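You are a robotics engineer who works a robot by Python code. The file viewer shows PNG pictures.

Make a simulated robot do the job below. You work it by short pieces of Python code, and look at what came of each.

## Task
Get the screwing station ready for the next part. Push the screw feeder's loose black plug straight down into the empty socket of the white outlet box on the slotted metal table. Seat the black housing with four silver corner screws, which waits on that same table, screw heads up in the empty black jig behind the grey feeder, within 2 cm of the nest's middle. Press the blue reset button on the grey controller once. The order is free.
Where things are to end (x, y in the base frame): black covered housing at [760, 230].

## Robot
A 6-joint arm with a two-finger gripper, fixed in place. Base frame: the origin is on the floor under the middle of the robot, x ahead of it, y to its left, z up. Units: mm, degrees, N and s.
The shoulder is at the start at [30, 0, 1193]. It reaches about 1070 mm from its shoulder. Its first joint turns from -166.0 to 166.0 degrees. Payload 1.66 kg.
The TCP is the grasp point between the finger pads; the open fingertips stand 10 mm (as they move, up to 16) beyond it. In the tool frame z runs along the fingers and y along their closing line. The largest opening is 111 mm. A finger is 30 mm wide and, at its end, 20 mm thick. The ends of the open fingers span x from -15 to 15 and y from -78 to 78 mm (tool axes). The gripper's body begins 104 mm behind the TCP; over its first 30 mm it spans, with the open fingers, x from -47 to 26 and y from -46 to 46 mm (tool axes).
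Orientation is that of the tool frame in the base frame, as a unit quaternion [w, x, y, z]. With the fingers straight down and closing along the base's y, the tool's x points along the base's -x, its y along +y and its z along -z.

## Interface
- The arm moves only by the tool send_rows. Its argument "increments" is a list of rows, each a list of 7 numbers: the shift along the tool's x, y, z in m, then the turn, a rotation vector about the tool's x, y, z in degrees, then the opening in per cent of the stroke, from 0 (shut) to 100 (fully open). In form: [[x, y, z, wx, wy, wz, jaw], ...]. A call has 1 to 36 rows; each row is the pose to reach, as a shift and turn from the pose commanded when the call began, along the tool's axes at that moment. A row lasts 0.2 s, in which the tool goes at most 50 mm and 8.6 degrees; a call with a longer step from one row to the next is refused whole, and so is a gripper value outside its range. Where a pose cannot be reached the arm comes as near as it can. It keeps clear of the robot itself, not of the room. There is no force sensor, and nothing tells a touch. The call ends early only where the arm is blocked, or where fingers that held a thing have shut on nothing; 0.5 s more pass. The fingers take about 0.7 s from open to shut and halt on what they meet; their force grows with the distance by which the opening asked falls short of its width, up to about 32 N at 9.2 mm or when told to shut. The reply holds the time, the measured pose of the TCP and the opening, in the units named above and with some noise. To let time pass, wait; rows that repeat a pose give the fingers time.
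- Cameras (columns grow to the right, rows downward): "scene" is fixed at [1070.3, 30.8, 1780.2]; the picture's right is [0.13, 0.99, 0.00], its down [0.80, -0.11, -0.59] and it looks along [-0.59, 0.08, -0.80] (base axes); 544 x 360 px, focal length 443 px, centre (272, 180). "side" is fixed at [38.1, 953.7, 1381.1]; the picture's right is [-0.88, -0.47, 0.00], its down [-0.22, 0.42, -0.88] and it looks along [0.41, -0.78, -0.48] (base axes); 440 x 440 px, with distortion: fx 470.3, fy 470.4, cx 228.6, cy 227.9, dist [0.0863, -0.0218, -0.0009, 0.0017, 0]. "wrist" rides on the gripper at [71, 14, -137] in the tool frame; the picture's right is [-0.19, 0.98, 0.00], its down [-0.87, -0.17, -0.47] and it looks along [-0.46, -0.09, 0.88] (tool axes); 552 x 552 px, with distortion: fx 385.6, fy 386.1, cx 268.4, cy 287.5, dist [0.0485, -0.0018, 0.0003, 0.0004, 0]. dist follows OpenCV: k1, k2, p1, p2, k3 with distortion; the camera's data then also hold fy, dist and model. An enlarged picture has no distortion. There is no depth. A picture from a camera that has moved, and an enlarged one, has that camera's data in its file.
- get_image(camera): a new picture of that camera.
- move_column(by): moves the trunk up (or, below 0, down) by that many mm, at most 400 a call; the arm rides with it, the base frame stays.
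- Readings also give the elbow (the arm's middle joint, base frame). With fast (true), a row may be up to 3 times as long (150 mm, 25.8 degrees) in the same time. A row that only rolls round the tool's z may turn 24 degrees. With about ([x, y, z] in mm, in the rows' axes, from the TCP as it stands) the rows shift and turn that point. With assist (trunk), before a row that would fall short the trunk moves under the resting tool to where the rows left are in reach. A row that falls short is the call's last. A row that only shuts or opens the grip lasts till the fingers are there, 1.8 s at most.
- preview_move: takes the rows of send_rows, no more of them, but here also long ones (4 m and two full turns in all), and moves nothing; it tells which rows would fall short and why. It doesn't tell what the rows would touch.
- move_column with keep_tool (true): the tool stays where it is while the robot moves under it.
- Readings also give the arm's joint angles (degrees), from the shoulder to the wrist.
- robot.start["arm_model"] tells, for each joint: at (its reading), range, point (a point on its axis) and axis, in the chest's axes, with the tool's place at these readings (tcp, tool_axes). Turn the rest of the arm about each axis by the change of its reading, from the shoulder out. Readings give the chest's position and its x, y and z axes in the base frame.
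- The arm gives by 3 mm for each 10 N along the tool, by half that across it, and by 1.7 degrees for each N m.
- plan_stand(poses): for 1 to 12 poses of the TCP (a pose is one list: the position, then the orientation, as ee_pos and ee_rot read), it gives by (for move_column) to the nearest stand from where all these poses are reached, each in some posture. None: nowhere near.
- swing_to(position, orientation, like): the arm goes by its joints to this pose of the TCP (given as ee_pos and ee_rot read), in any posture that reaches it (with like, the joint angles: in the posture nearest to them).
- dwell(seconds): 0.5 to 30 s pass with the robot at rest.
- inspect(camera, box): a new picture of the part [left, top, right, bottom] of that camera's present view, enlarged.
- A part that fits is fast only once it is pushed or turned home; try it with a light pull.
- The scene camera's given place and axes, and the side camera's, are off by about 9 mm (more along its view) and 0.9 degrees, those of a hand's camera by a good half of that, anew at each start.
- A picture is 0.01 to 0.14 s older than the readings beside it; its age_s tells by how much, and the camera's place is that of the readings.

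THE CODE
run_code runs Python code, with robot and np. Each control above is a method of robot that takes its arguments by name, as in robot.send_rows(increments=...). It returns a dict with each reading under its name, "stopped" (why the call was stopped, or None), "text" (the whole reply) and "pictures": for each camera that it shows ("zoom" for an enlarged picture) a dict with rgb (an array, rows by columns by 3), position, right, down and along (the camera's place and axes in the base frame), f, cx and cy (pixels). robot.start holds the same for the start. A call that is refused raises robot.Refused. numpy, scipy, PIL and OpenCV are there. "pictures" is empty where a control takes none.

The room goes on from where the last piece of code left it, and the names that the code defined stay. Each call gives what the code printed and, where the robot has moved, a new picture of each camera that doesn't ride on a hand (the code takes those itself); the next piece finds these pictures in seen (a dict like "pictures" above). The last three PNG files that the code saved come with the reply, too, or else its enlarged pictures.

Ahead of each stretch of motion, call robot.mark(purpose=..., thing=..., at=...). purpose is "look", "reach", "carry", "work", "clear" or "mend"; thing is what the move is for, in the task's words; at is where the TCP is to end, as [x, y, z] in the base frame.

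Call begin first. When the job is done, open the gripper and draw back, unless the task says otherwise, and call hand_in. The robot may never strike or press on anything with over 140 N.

Request:
begin()

```text
The code runs in /workdir/runs/start0.
time_s: 0.0
ee_pos: [359.1, -170.5, 1121.9]
ee_rot: [0.0, 0.0, 1.0, -0.001]
gripper_width: 110.8
joint angles: [27.3, -2.2, 0.0, 124.3, 0.0, 90.0, -27.3]
elbow: [14.8, 7.7, 1568.4]
trunk travel left (down, up): [-191.0, 399.0]
chest position: [-0.8, 0.6, 1193.7]
chest axes: [[1.0, -0.0002, 0.0], [0.0002, 1.0, 0.0], [0.0, 0.0, 1.0]]
at 0 s; pictures: scene, side
```

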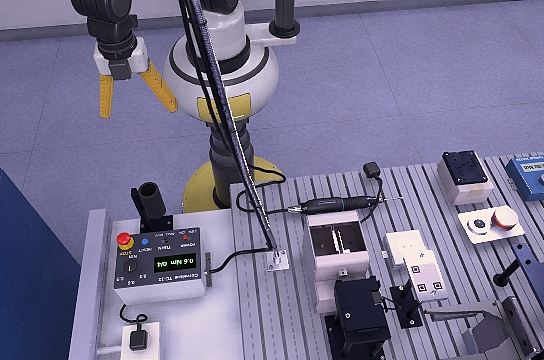

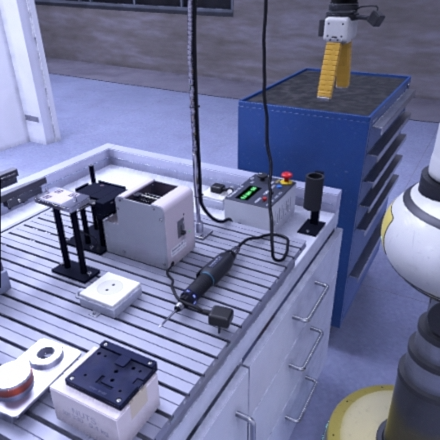

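```python
print(robot.start.keys())
print(robot.start['text'])
print(robot.start['arm_model'])
from PIL import Image
for k,p in robot.start['pictures'].items():
    print(k,{a:b for a,b in p.items() if a!='rgb'})
    Image.fromarray(p['rgb']).resize((p['rgb'].shape[1]*3,p['rgb'].shape[0]*3),Image.LANCZOS).save(k+'.png')
w=robot.get_image(camera='wrist')['pictures']['wrist']
Image.fromarray(w['rgb']).save('w.png')
print({a:b for a,b in w.items() if a!='rgb'})
```

```text
dict_keys(['stopped', 'text', 'time_s', 'ee_pos', 'ee_rot', 'gripper_width', 'joint angles', 'elbow', 'trunk travel left (down, up)', 'chest position', 'chest axes', 'pictures', 'arm_model'])
time_s: 0.0
ee_pos: [359.1, -170.5, 1121.9]
ee_rot: [0.0, 0.0, 1.0, -0.001]
gripper_width: 110.8
joint angles: [27.3, -2.2, 0.0, 124.3, 0.0, 90.0, -27.3]
elbow: [14.8, 7.7, 1568.4]
trunk travel left (down, up): [-191.0, 399.0]
chest position: [-0.8, 0.6, 1193.7]
chest axes: [[1.0, -0.0002, 0.0], [0.0002, 1.0, 0.0], [0.0, 0.0, 1.0]]
{'at': [27.3, -2.23, 0.0, 124.3, 0.0, 90.0, -27.29], 'range': [[-164.0, 164.0], [-52.0, 84.0], [0.0, 0.0], [28.0, 167.0], [-164.0, 164.0], [-115.0, 115.0], [-172.0, 172.0]], 'point': [[30.0, 0.0, -167.5], [30.0, 0.0, 0.0], [26.1, 2.0, 112.2], [17.0, 6.7, 374.1], [270.7, -124.2, 179.3], [359.6, -170.1, 179.3], [359.6, -170.1, 114.3]], 'axis': [[0.0, 0.0, -1.0], [0.0, 0.0, 0.0], [0.0, 0.0, 0.0], [0.0, 0.0, 0.0], [0.8886, -0.4586, 0.0], [0.4586, 0.8886, 0.0], [0.0, -0.0001, -1.0]], 'slides': [False, False, False, False, False, False, False], 'tcp': [359.6, -170.1, -70.5], 'tool_axes': [[-1.0, 0.0002, 0.0], [0.0002, 1.0, -0.0001], [0.0, -0.0001, -1.0]]}
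scene {'position': array([1070.3,   30.8, 1780.2]), 'right': array([0.1346, 0.9909, 0.    ]), 'down': array([ 0.7969, -0.1082, -0.5944]), 'along': array([-0.589 ,  0.08  , -0.8042]), 'f': 443.2, 'cx': 272.0, 'cy': 180.0, 'age_s': 0.025}
wrist {'position': array([ 287.8, -155.6, 1260.1]), 'right': array([ 0.1901,  0.9817, -0.0017]), 'down': array([ 0.8657, -0.1668,  0.4719]), 'along': array([ 0.4631, -0.0912, -0.8816]), 'f': 385.6, 'cx': 268.4, 'cy': 287.5, 'fy': 386.1, 'dist': array([ 0.0485, -0.0018,  0.0003,  0.0004,  0.    ]), 'model': 'radial', 'age_s': 0.026}
side {'position': array([  38.1,  953.7, 1381.1]), 'right': array([-0.8844, -0.4668,  0.    ]), 'down': array([-0.2241,  0.4247, -0.8771]), 'along': array([ 0.4094, -0.7757, -0.4802]), 'f': 470.3, 'cx': 228.6, 'cy': 227.9, 'fy': 470.4, 'dist': array([ 0.0863, -0.0218, -0.0009,  0.0017,  0.    ]), 'model': 'radial', 'age_s': 0.031}
{'position': array([ 287.8, -155.6, 1260.1]), 'right': array([ 0.1901,  0.9817, -0.0017]), 'down': array([ 0.8657, -0.1668,  0.4719]), 'along': array([ 0.4631, -0.0912, -0.8816]), 'f': 385.6, 'cx': 268.4, 'cy': 287.5, 'fy': 386.1, 'dist': array([ 0.0485, -0.0018,  0.0003,  0.0004,  0.    ]), 'model': 'radial', 'age_s': 0.026}
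at 0 s; pictures: wrist.png, side.png, w.png
```

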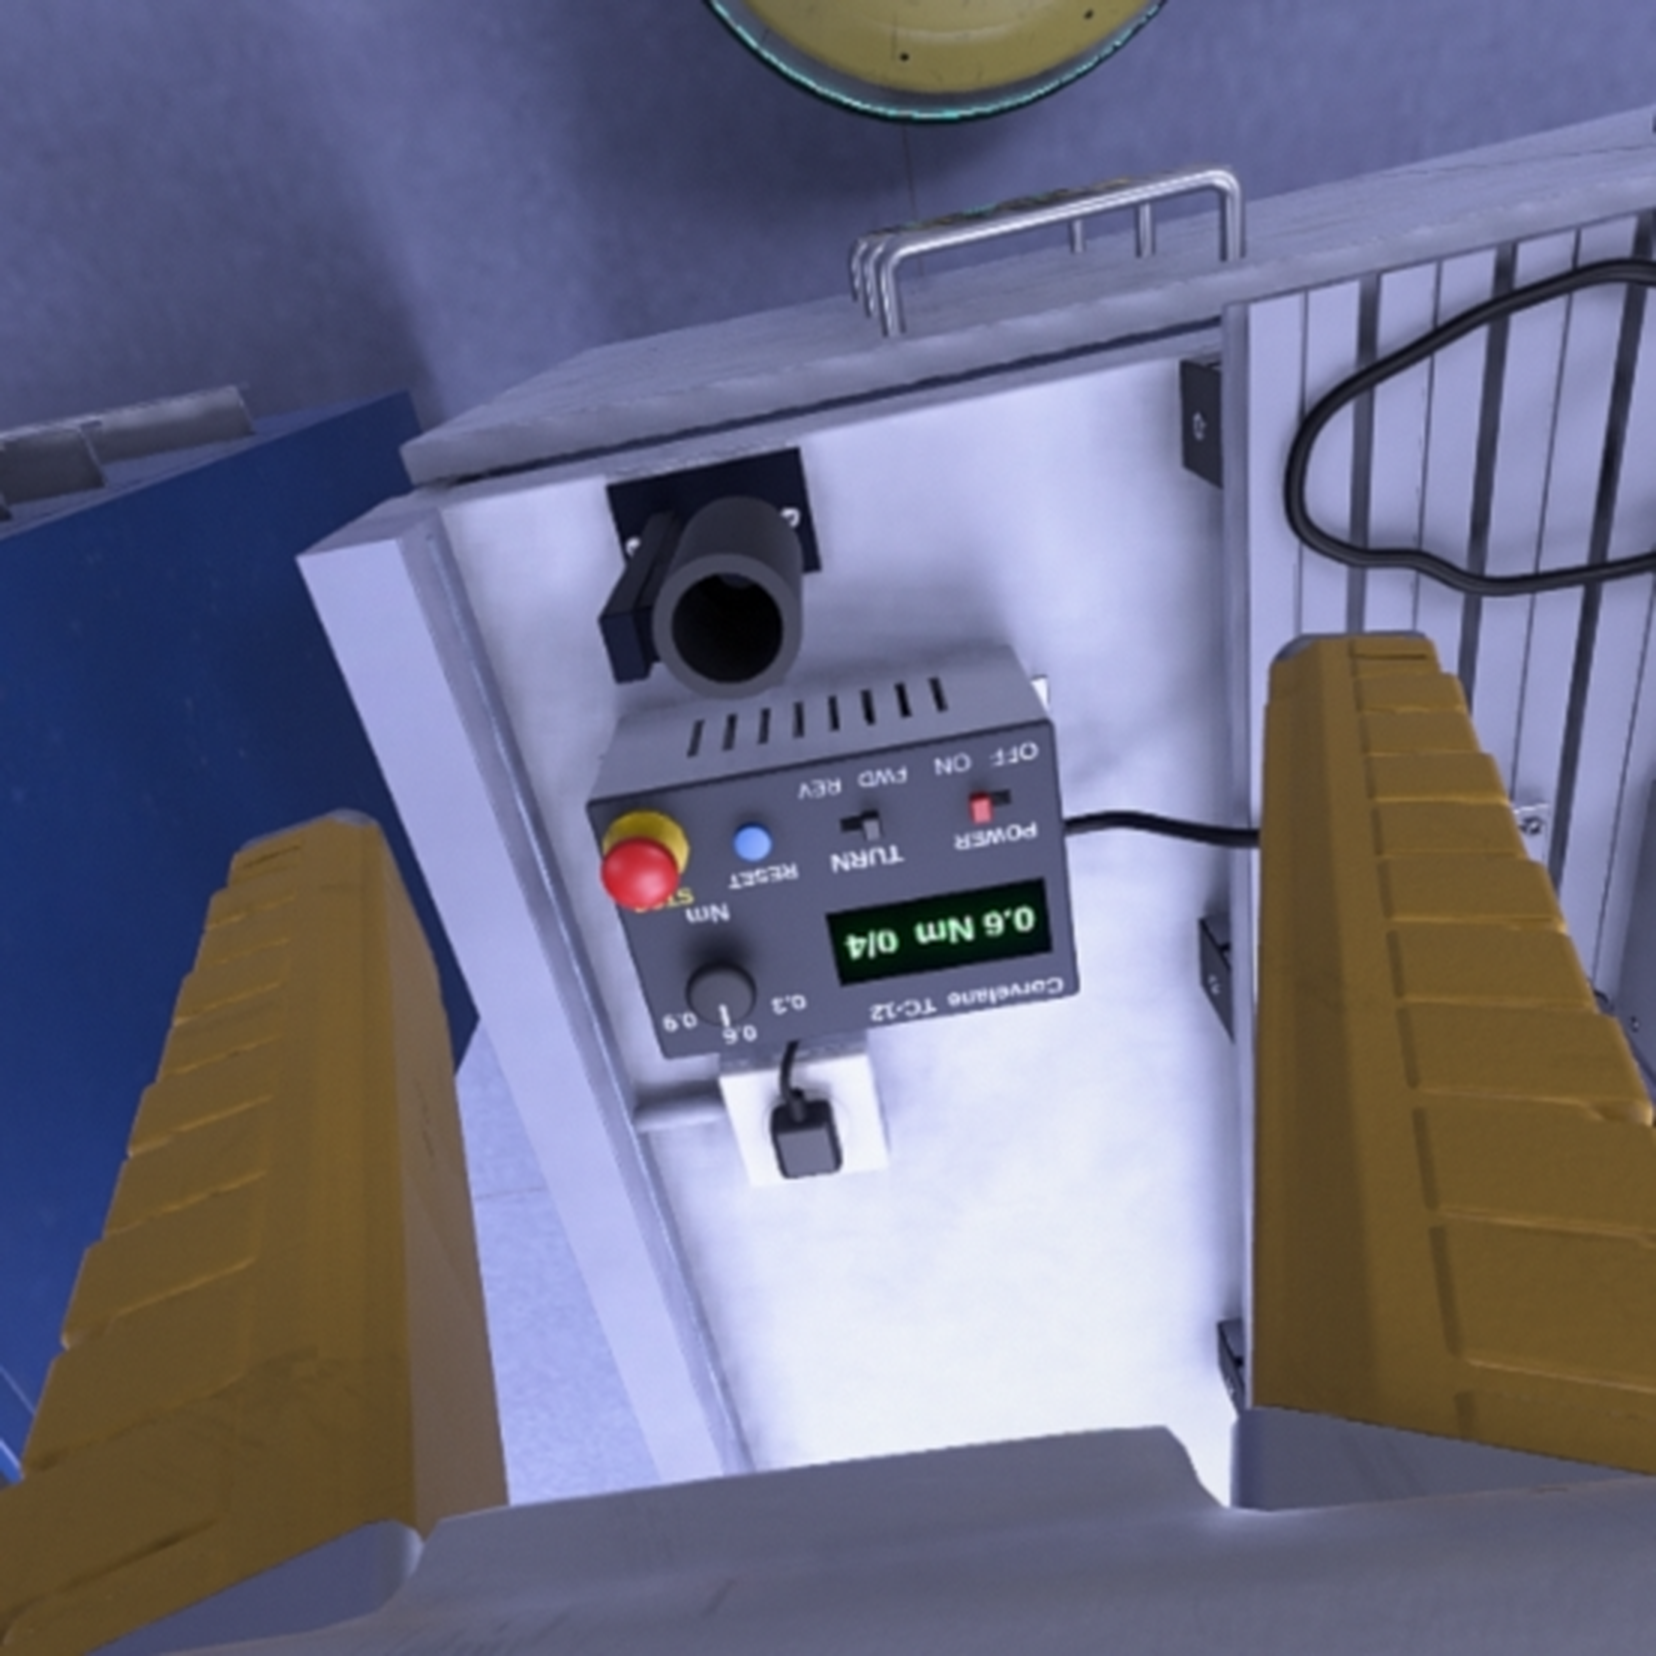

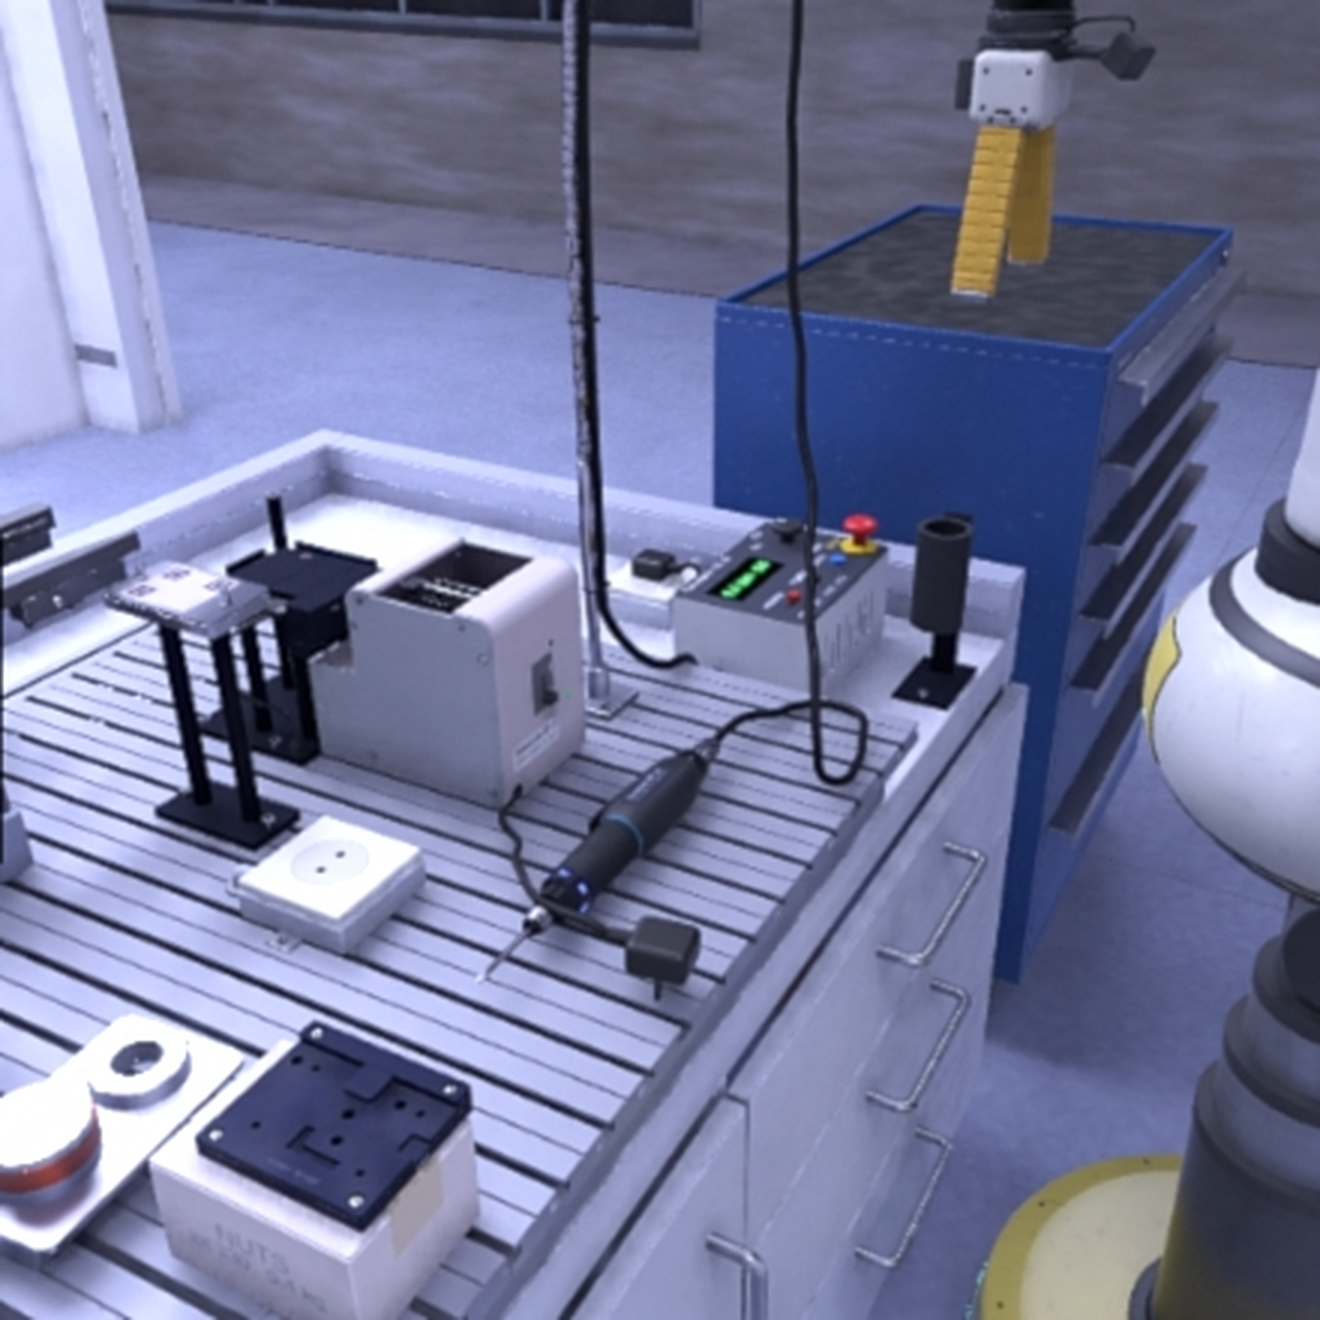

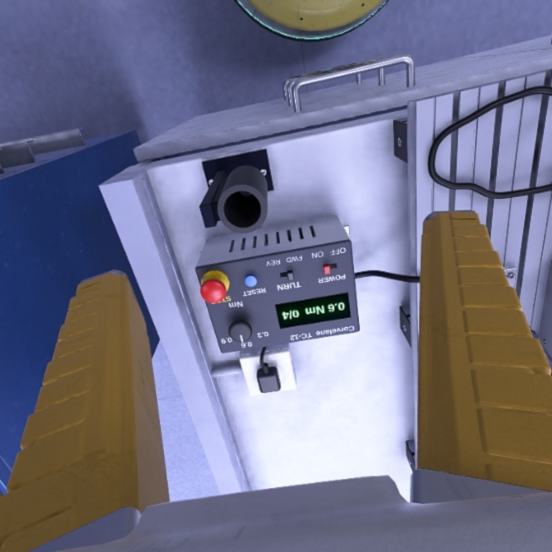

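View /workdir/runs/start0/scene.png

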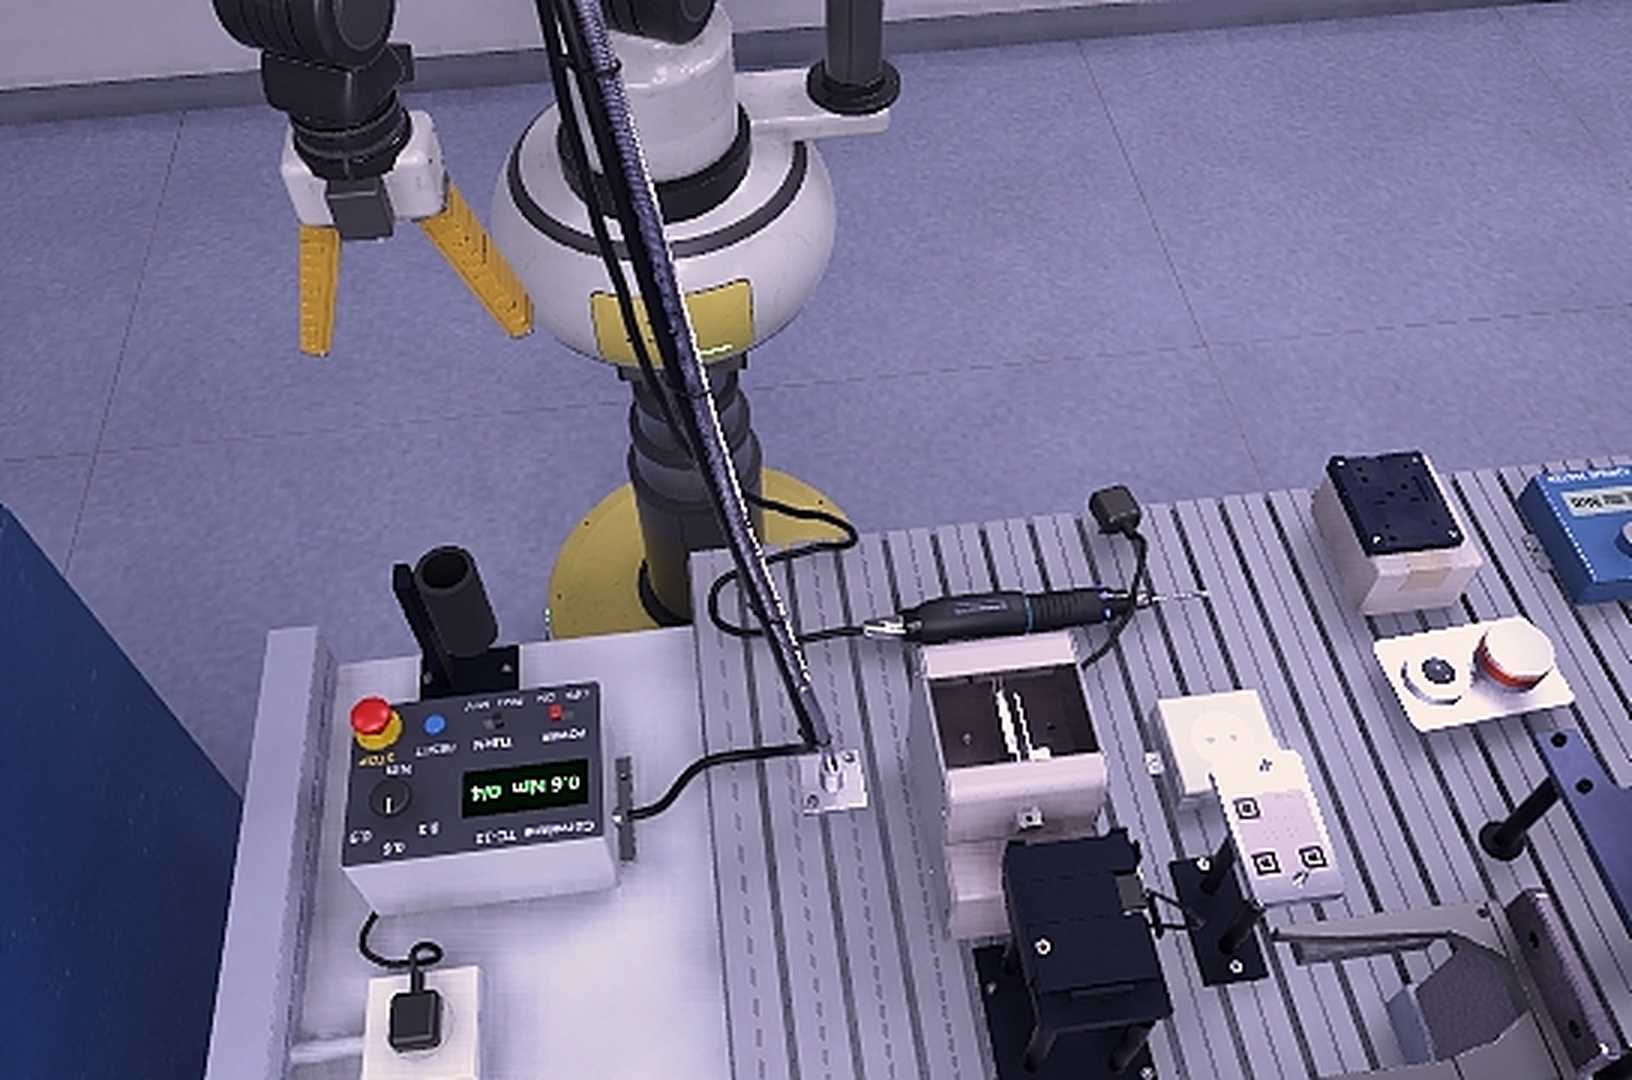

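```python
import cv2
from scipy.spatial.transform import Rotation as Rot
Z={}
def zoom(name,cam,box):
    r=robot.inspect(camera=cam,box=box)
    p=r['pictures']['zoom']; Z[name]=p
    Image.fromarray(p['rgb']).save(name+'.png')
    print(name,p['rgb'].shape,p['f'],p['cx'],p['cy'])
    return p
def ray(p,u,v):
    fx=p['f']; fy=p.get('fy',fx)
    if 'dist' in p and p['dist'] is not None:
        K=np.array([[fx,0,p['cx']],[0,fy,p['cy']],[0,0,1]])
        x,y=cv2.undistortPoints(np.array([[[u,v]]],float),K,np.array(p['dist'],float))[0,0]
    else:
        x=(u-p['cx'])/fx; y=(v-p['cy'])/fy
    d=np.array(p['along'])+x*np.array(p['right'])+y*np.array(p['down'])
    return np.array(p['position'],float), d/np.linalg.norm(d)
def proj(p,X):
    X=np.array(X,float)-p['position']
    x=X@p['right']/(X@p['along']); y=X@p['down']/(X@p['along'])
    fx=p['f']; fy=p.get('fy',fx)
    if 'dist' in p and p['dist'] is not None:
        k1,k2,p1,p2,k3=p['dist']; r2=x*x+y*y; k=1+k1*r2+k2*r2*r2+k3*r2**3
        x,y=x*k+2*p1*x*y+p2*(r2+2*x*x), y*k+p1*(r2+2*y*y)+2*p2*x*y
    return np.array([fx*x+p['cx'],fy*y+p['cy']])
def tri(*rays):
    A=np.zeros((3,3));b=np.zeros(3)
    for o,d in rays:
        M=np.eye(3)-np.outer(d,d);A+=M;b+=M@o
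    X=np.linalg.solve(A,b)
    return X,[float(np.linalg.norm(np.cross(X-o,d))) for o,d in rays]
def onz(r,z):
    o,d=r; return o+d*(z-o[2])/d[2]
np.set_printoptions(precision=1,suppress=True)
zoom('sc_plug','scene',[330,145,420,235])
zoom('sd_plug','side',[170,275,250,355])
zoom('sc_out','scene',[365,215,455,305])
```

```text
sc_plug (360, 544, 3) 1772.7 -140.0 140.0
sd_plug (440, 440, 3) 2590.2 322.4 -257.6
sc_out (360, 544, 3) 1772.7 -280.0 -140.0
at 0 s; pictures: sc_plug.png, sd_plug.png, sc_out.png
```

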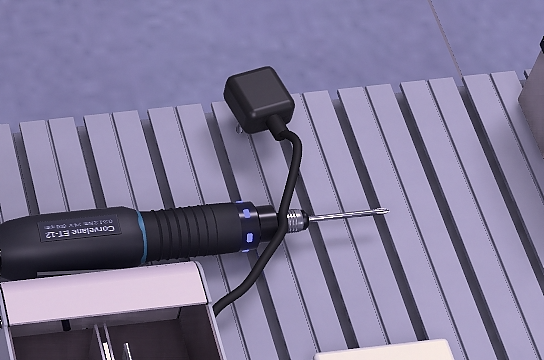

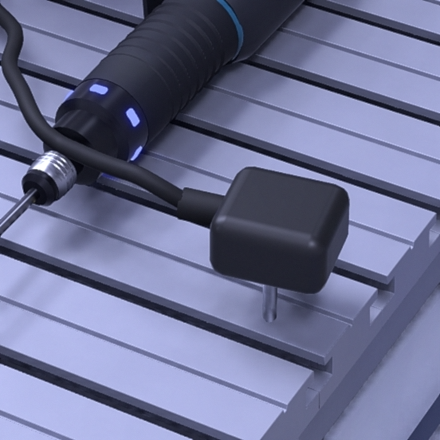

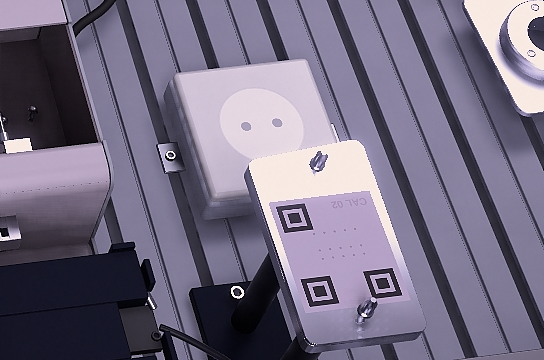

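```python
def zoom(name,cam,box,s=2):
    r=robot.inspect(camera=cam,box=box)
    p=r['pictures']['zoom']; Z[name]=p
    im=Image.fromarray(p['rgb']); im.resize((im.width*s,im.height*s),Image.LANCZOS).save(name+'.png')
    print(name,p['rgb'].shape,p['f'],p['cx'],p['cy'])
    return p
def R2(name,u,v,s=2):
    return ray(Z[name],(u+.5)/s-.5,(v+.5)/s-.5)
zoom('sd_out','side',[70,255,150,335])
zoom('sd_jig','side',[55,155,145,245])
zoom('sc_jig','scene',[300,268,420,348])
```

```text
sd_out (440, 440, 3) 2600.8 871.1 -149.2
sd_jig (440, 440, 3) 2307.8 846.3 356.0
sc_jig (360, 544, 3) 1994.3 -124.0 -396.0
at 0 s; pictures: sd_out.png, sd_jig.png, sc_jig.png
```

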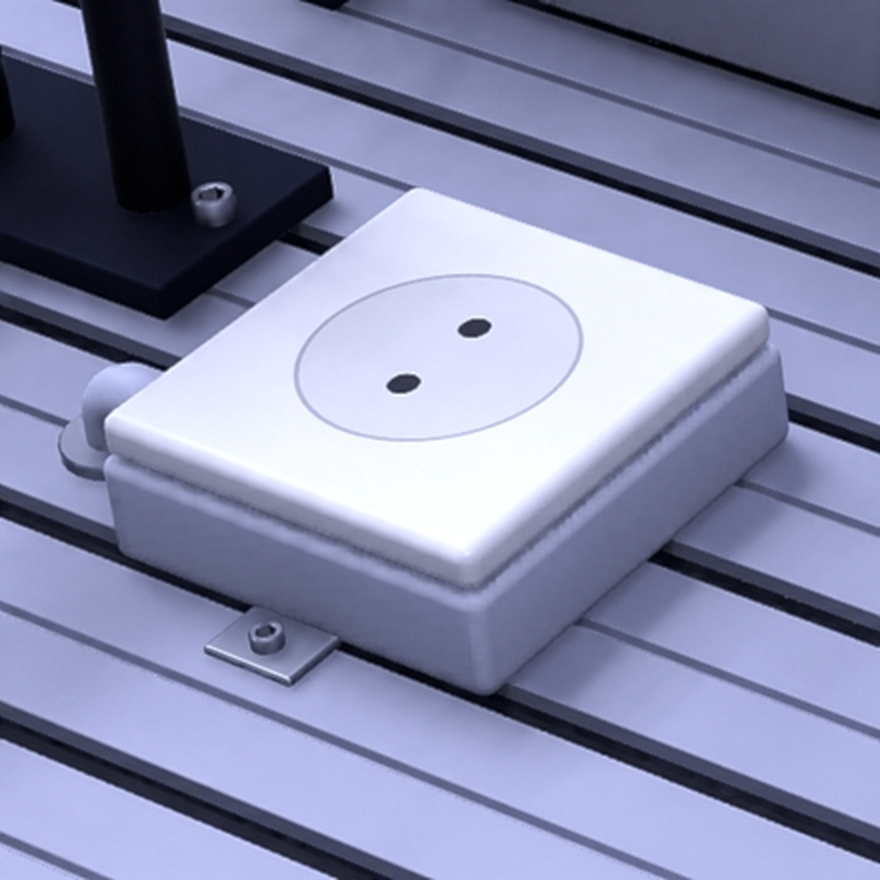

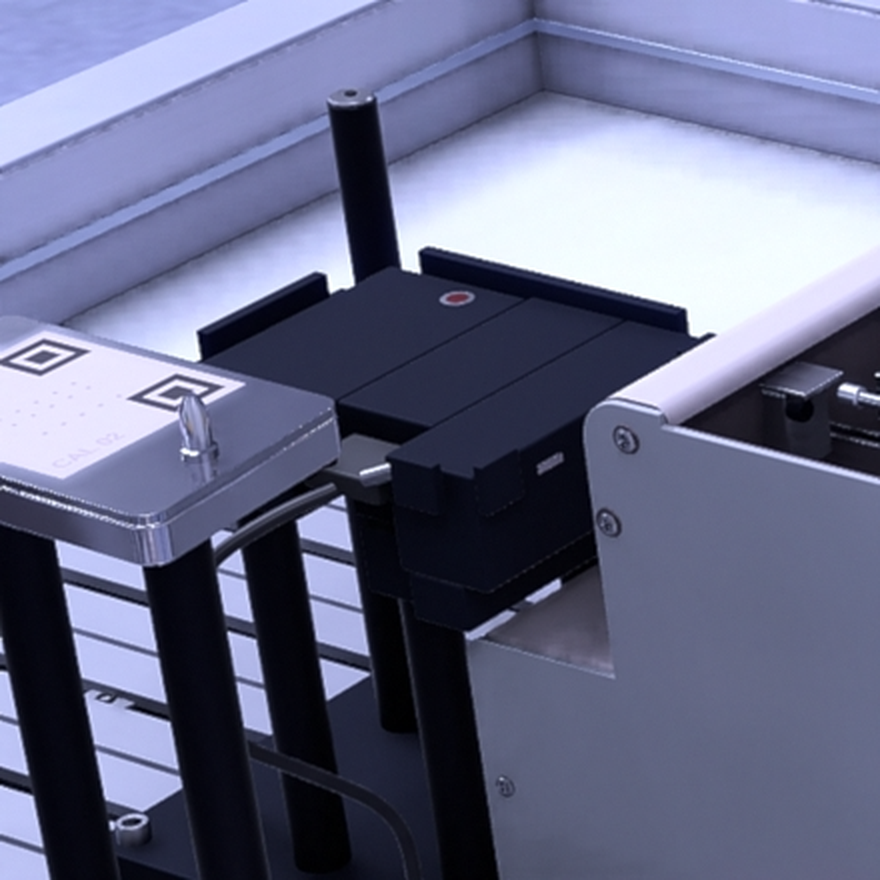

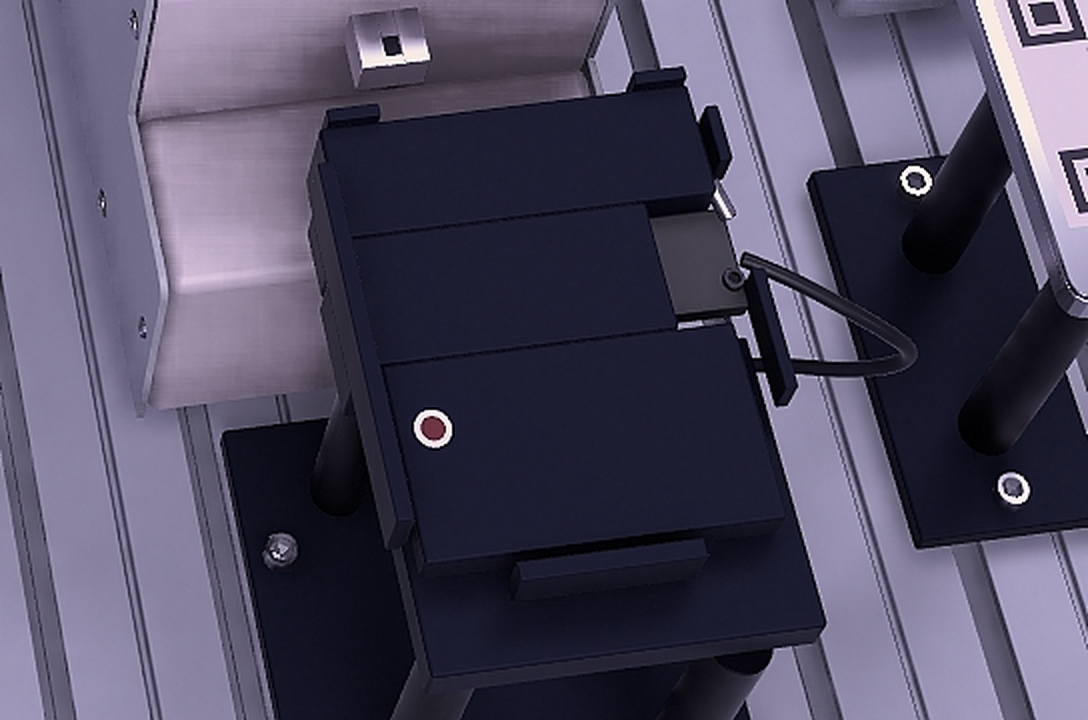

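```python
zoom('sd_h','side',[50,325,165,440])
zoom('sc_h','scene',[415,143,515,209])
zoom('sc_plug','scene',[330,150,420,210])
```

```text
sd_h (440, 440, 3) 1821.5 683.1 -370.0
sc_h (360, 544, 3) 2410.8 -777.9 201.8
sc_plug (360, 544, 3) 2659.0 -346.0 180.0
at 0 s; pictures: sd_h.png, sc_h.png, sc_plug.png
```

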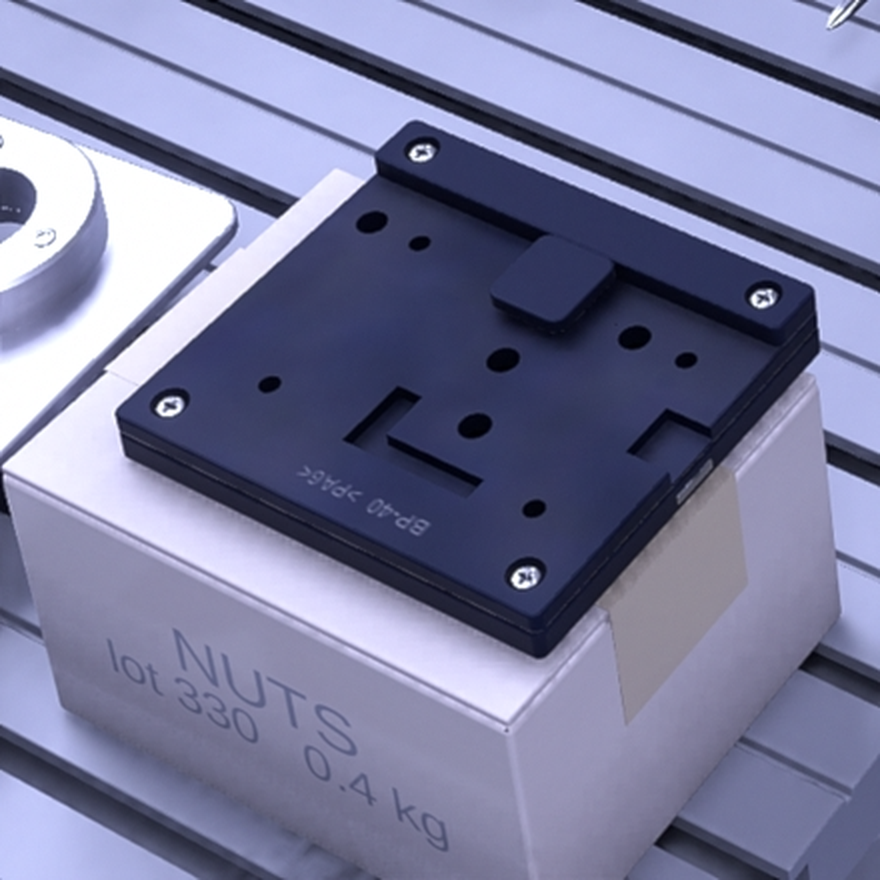

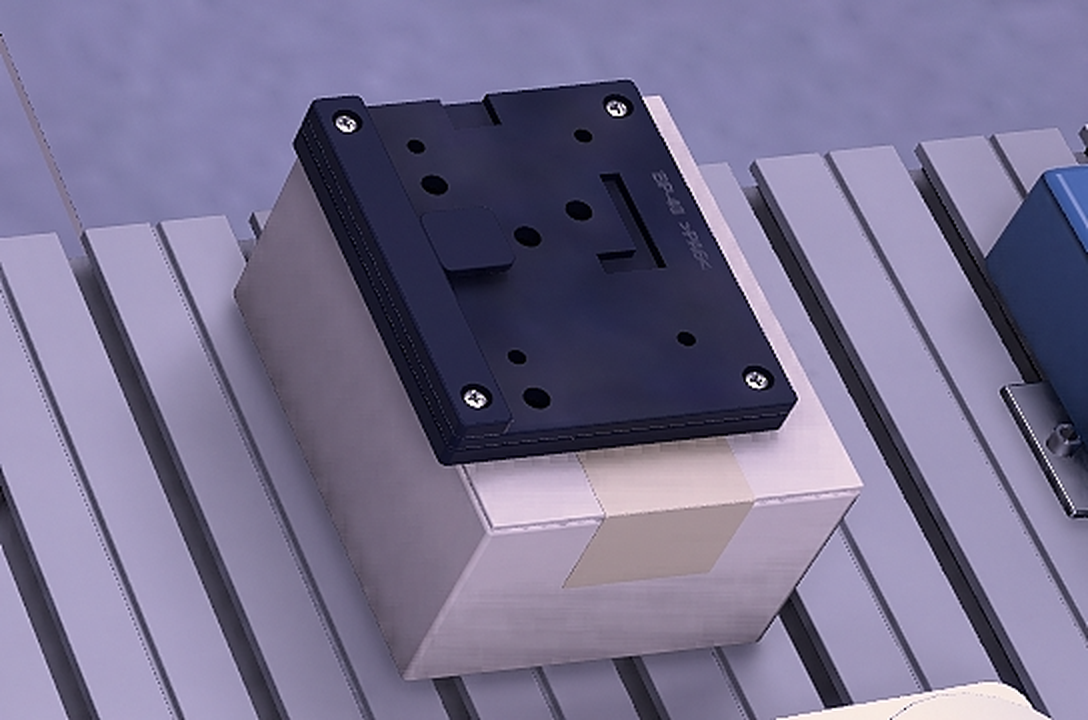

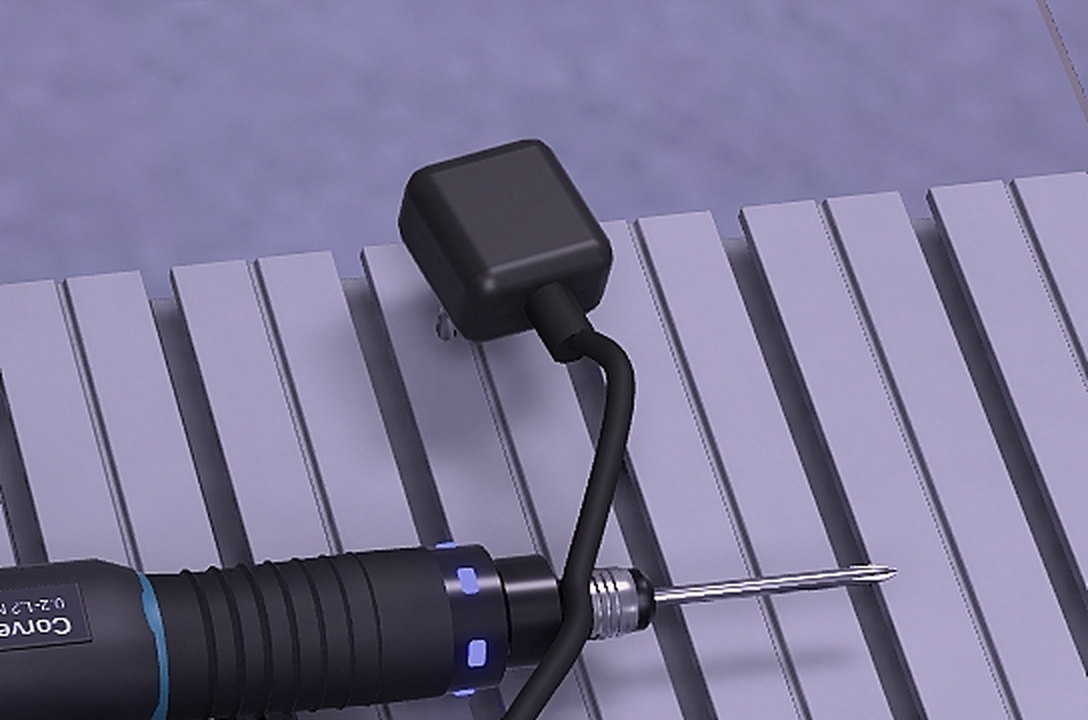

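```python
zoom('sd_c','side',[222,150,332,260])
zoom('sc_c','scene',[105,222,225,302])
zoom('w_c','wrist',[185,200,365,380])
```

```text
sd_c (440, 440, 3) 1885.0 27.0 311.3
sc_c (360, 544, 3) 1994.3 753.5 -189.0
w_c (552, 552, 3) 1185.7 255.8 268.4
at 0 s; pictures: sd_c.png, sc_c.png, w_c.png
```

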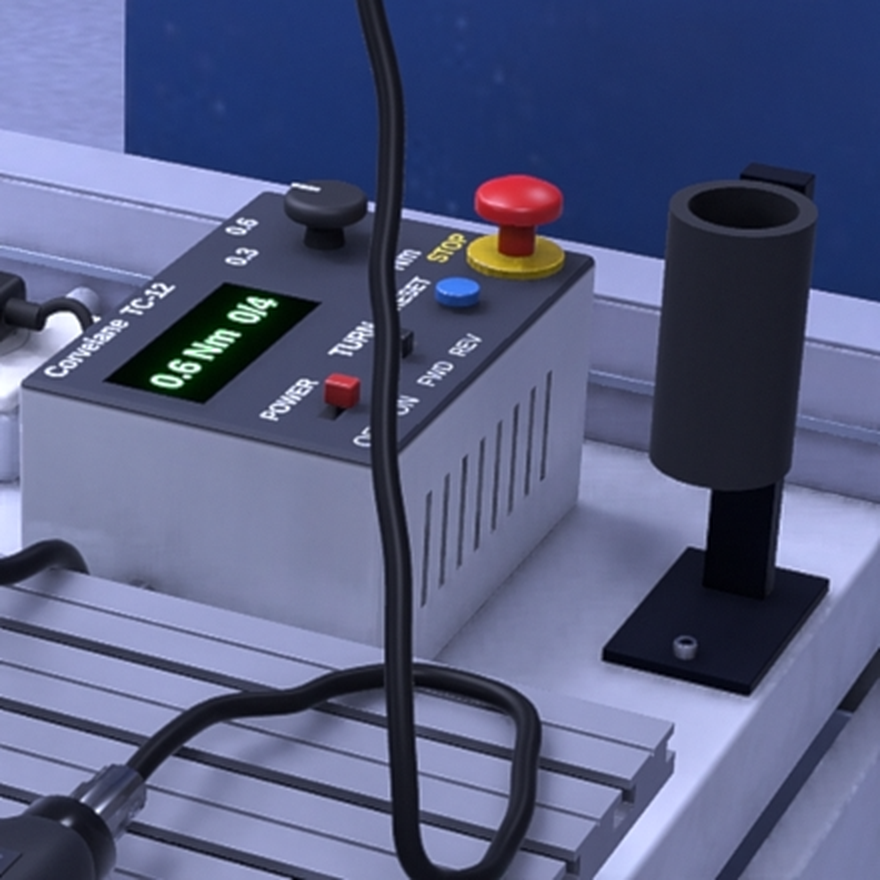

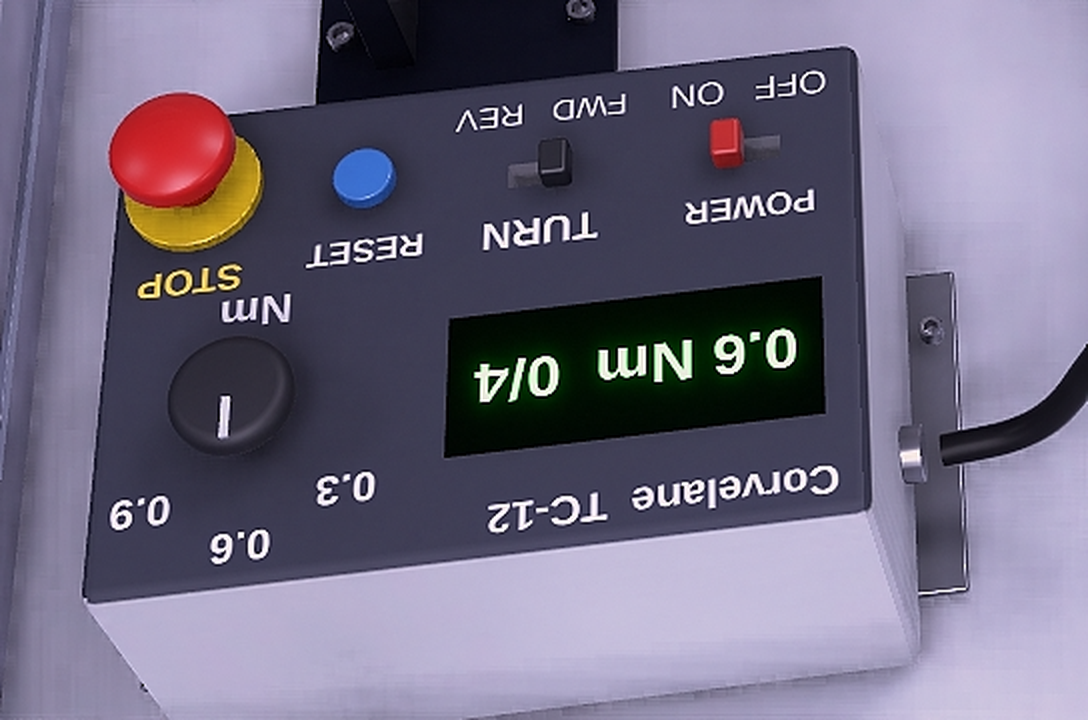

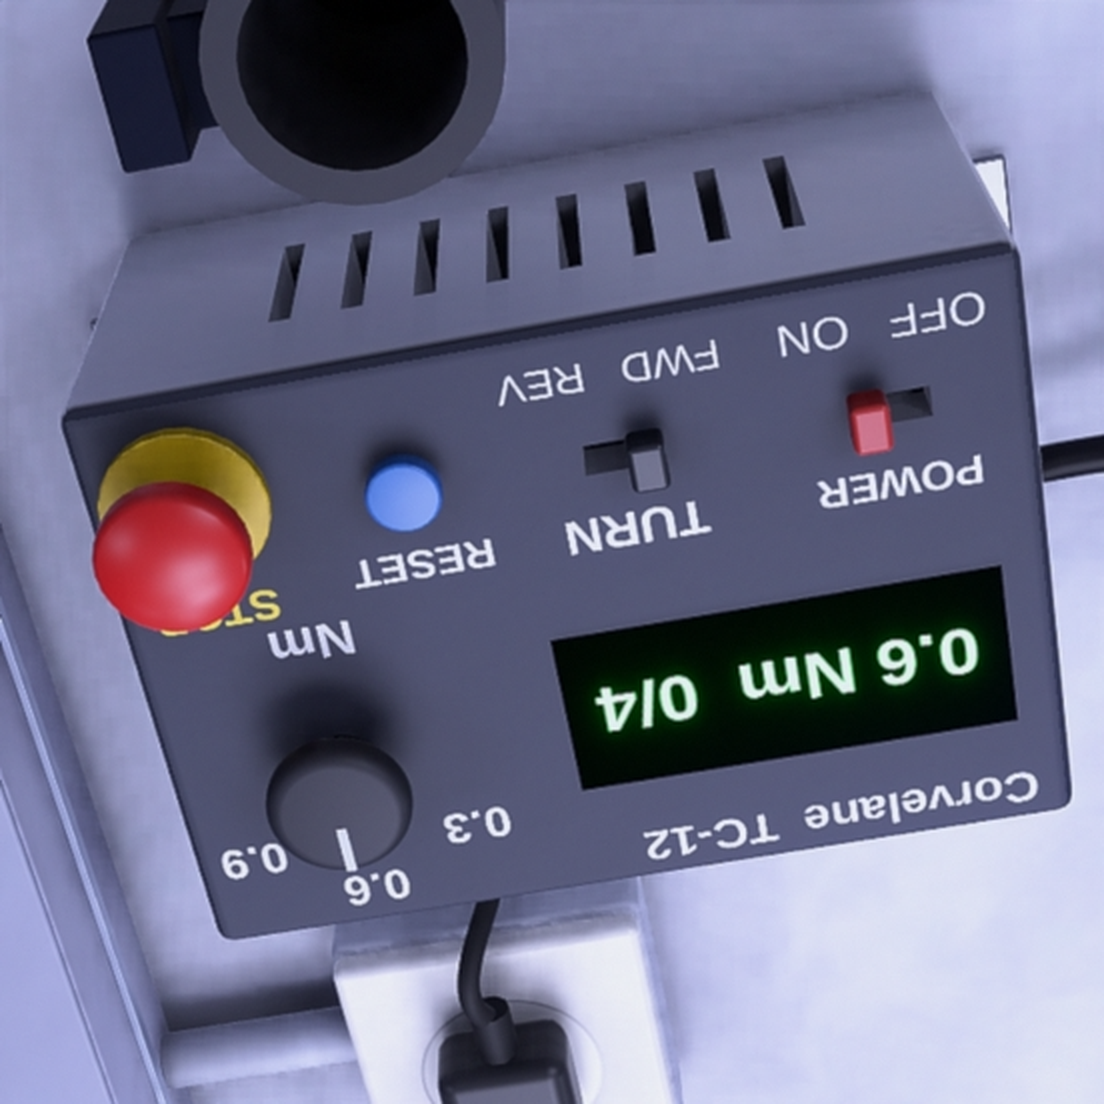

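```python
obs={
'btn':[('sd_c',457,288),('sc_c',363,176),('w_c',403,497)],
'd1':[('sd_c',322,301),('sc_c',450,319),('w_c',551,641)],
'd2':[('sd_c',204,403),('sc_c',822,276),('w_c',1001,565)],
'd3':[('sd_c',104,381),('sc_c',826,412),('w_c',1018,718)],
'd4':[('sd_c',226,282),('sc_c',444,458),('w_c',582,790)],
'hs1':[('sd_h',422,152),('sc_h',475,399)],
'hs2':[('sd_h',764,297),('sc_h',345,123)],
'hs3':[('sd_h',526,577),('sc_h',617,107)],
'hs4':[('sd_h',170,405),('sc_h',757,380)],
'hh1':[('sd_h',503,359),('sc_h',527,236)],
'hh2':[('sd_h',269,384),('sc_h',686,339)],
'hh3':[('sd_h',534,508),('sc_h',583,135)],
'hh4':[('sd_h',686,360),('sc_h',416,146)],
'hh5':[('sd_h',420,243),('sc_h',517,357)],
'o1':[('sd_out',474,327.5),('sc_out',492.5,253)],
'o2':[('sd_out',403,383.5),('sc_out',554,246)],
'jdot':[('sd_jig',457,298),('sc_jig',433,428)],
'calb':[('sd_out',213,193),('sc_jig',916,180)],
}
for k,o in obs.items():
    print(k,*tri(*[R2(*a) for a in o]))
zoom('sd_f','side',[300,40,374,114])
zoom('sc_f','scene',[90,65,190,131])
zoom('sd_plug','side',[185,280,258,353])
```

```text
btn [ 502.1 -216.8  826.4] [11.734996497893025, 14.45222550869232, 3.8947038077255582]
d1 [ 545.4 -193.9  820.9] [12.169754533952291, 14.807334429367984, 3.723350401226461]
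d2 [546.1 -96.4 820.4] [12.637922489867202, 15.454000839855874, 4.410655923869176]
d3 [585.4 -96.8 820. ] [13.127954802273708, 15.68579135535527, 4.000531531180023]
d4 [ 585.  -194.7  820.2] [12.622514929484064, 14.907541169904073, 3.258620629304991]
hs1 [465.6 572.8 885.5] [16.19329033697955, 16.193290336979537]
hs2 [381.7 574.4 886.3] [15.76566474415947, 15.765664744159658]
hs3 [382.9 643.2 881.5] [16.296088444775567, 16.29608844477561]
hs4 [466.9 641.5 880.8] [16.55444758968228, 16.554447589682457]
hh1 [418.6 605.8 882.1] [16.178631215912088, 16.178631215912283]
hh2 [453.5 629.9 881.6] [16.42975680441532, 16.42975680441532]
hh3 [390.8 631.1 882.4] [16.223068838913974, 16.22306883891392]
hh4 [388.  590.7 882.3] [15.998770607383149, 15.998770607383062]
hh5 [452.6 589.4 881.6] [16.32921248621446, 16.32921248621443]
o1 [605.1 397.6 836.1] [16.03836124509977, 16.038361245099953]
o2 [605.5 416.3 836. ] [16.069241037507943, 16.069241037508117]
jdot [783.7 204.8 937.2] [15.2312601564665, 15.231260156466696]
calb [698.4 366.5 817.5] [16.313662676871296, 16.313662676871335]
sd_f (440, 440, 3) 2829.6 -422.0 1113.6
sc_f (360, 544, 3) 2410.8 990.1 626.1
sd_plug (440, 440, 3) 2839.0 262.9 -312.8
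at 0 s; pictures: sd_f.png, sc_f.png, sd_plug.png
```

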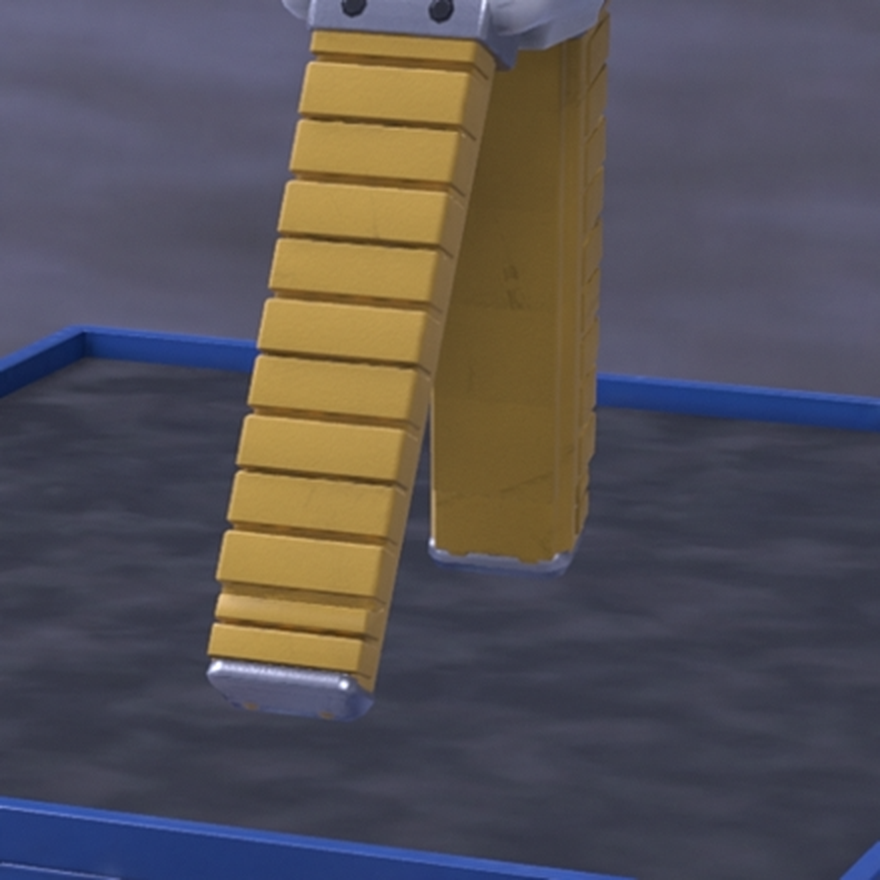

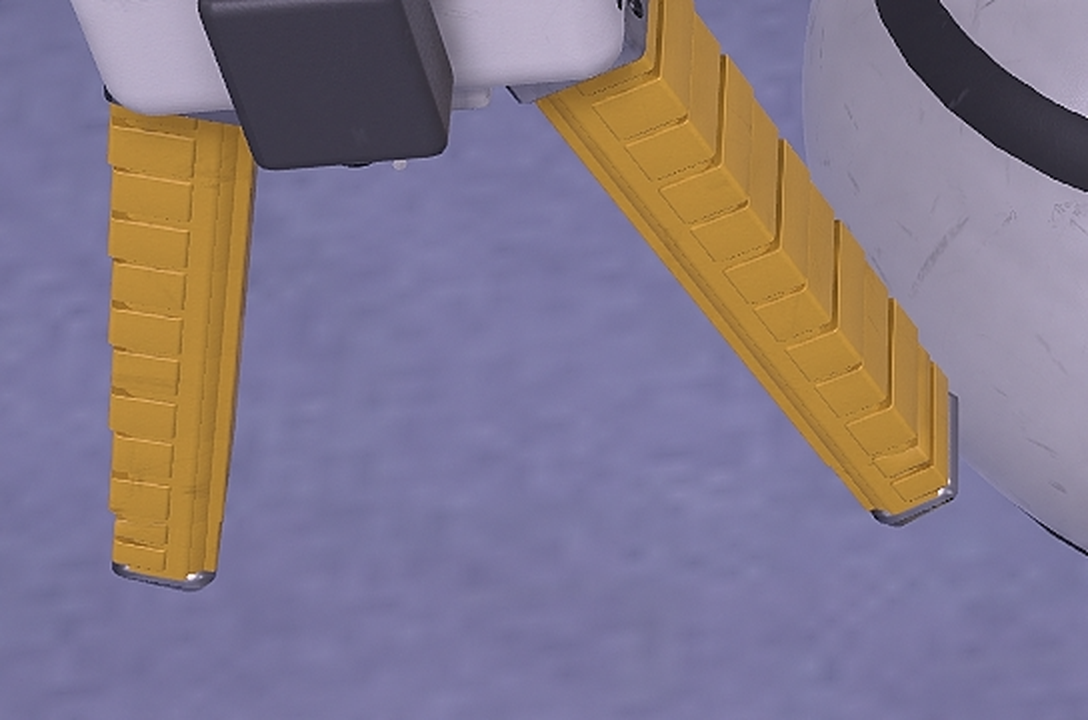

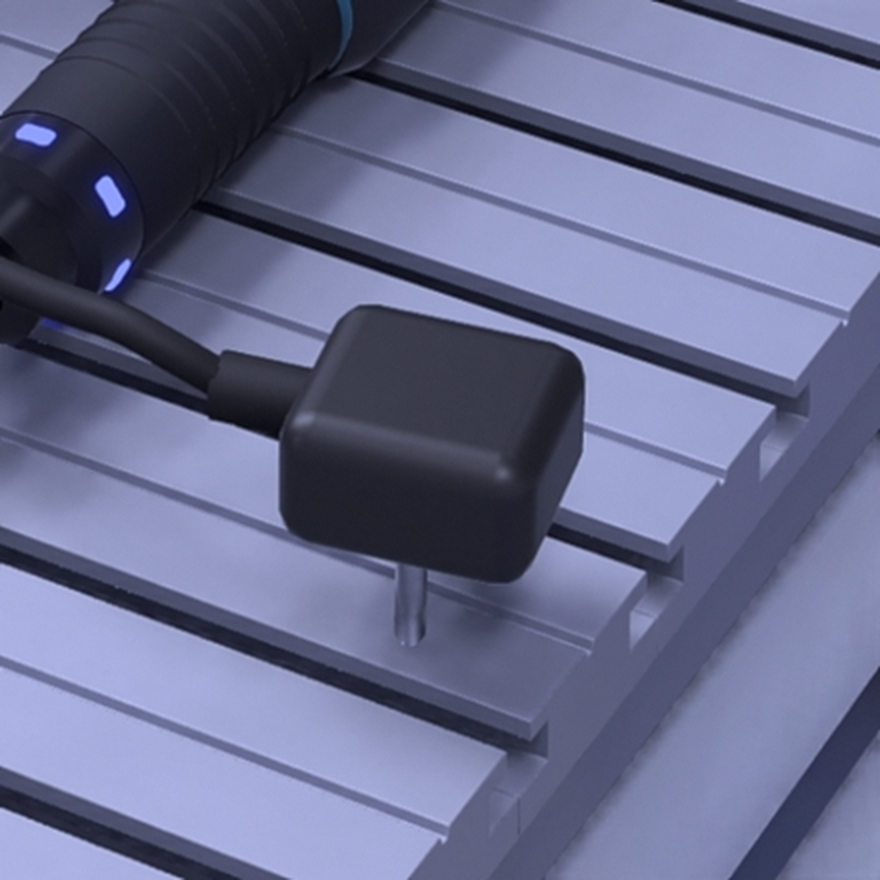

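```python
from scipy.optimize import least_squares
def q2R(q): return Rot.from_quat([q[1],q[2],q[3],q[0]]).as_matrix()
def R2q(R):
    q=Rot.from_matrix(R).as_quat(); return [q[3],q[0],q[1],q[2]]
st=robot.start
cur={'pos':np.array(st['ee_pos']),'R':q2R(st['ee_rot'])}
for k in Z:
    Z[k]['cam']={'sd':'side','sc':'scene','w_':'wrist'}[k[:2]]; Z[k]['tp']=cur['pos'].copy(); Z[k]['tR']=cur['R'].copy()
r=robot.inspect(camera='wrist',box=[0,0,552,552]); print(r.keys()); print(r['text'])
print({a:b for a,b in r['pictures']['zoom'].items() if a!='rgb'})
def zoom(name,cam,box,s=2):
    r=robot.inspect(camera=cam,box=[int(round(b)) for b in box])
    p=r['pictures']['zoom']; Z[name]=p; p['cam']=cam
    p['tp']=np.array(r['ee_pos']) if 'ee_pos' in r else cur['pos'].copy()
    p['tR']=q2R(r['ee_rot']) if 'ee_rot' in r else cur['R'].copy()
    im=Image.fromarray(p['rgb']); im.resize((im.width*s,im.height*s),Image.LANCZOS).save(name+'.png')
    return p
zoom('sd_pole','side',[120,0,400,280])
zoom('sc_pole','scene',[130,0,330,140])
zoom('sc_pole2','scene',[160,140,370,280])
```

```text
dict_keys(['stopped', 'text', '1.02 times; it has an f, cx and cy of its own', 'pictures'])
1.02 times; it has an f, cx and cy of its own
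{'position': array([ 287.8, -155.6, 1260.1]), 'right': array([ 0.2,  1. , -0. ]), 'down': array([ 0.9, -0.2,  0.5]), 'along': array([ 0.5, -0.1, -0.9]), 'f': 394.7, 'cx': 268.8, 'cy': 287.1, 'age_s': 0.026}
at 0 s; pictures: sd_pole.png, sc_pole.png, sc_pole2.png
```

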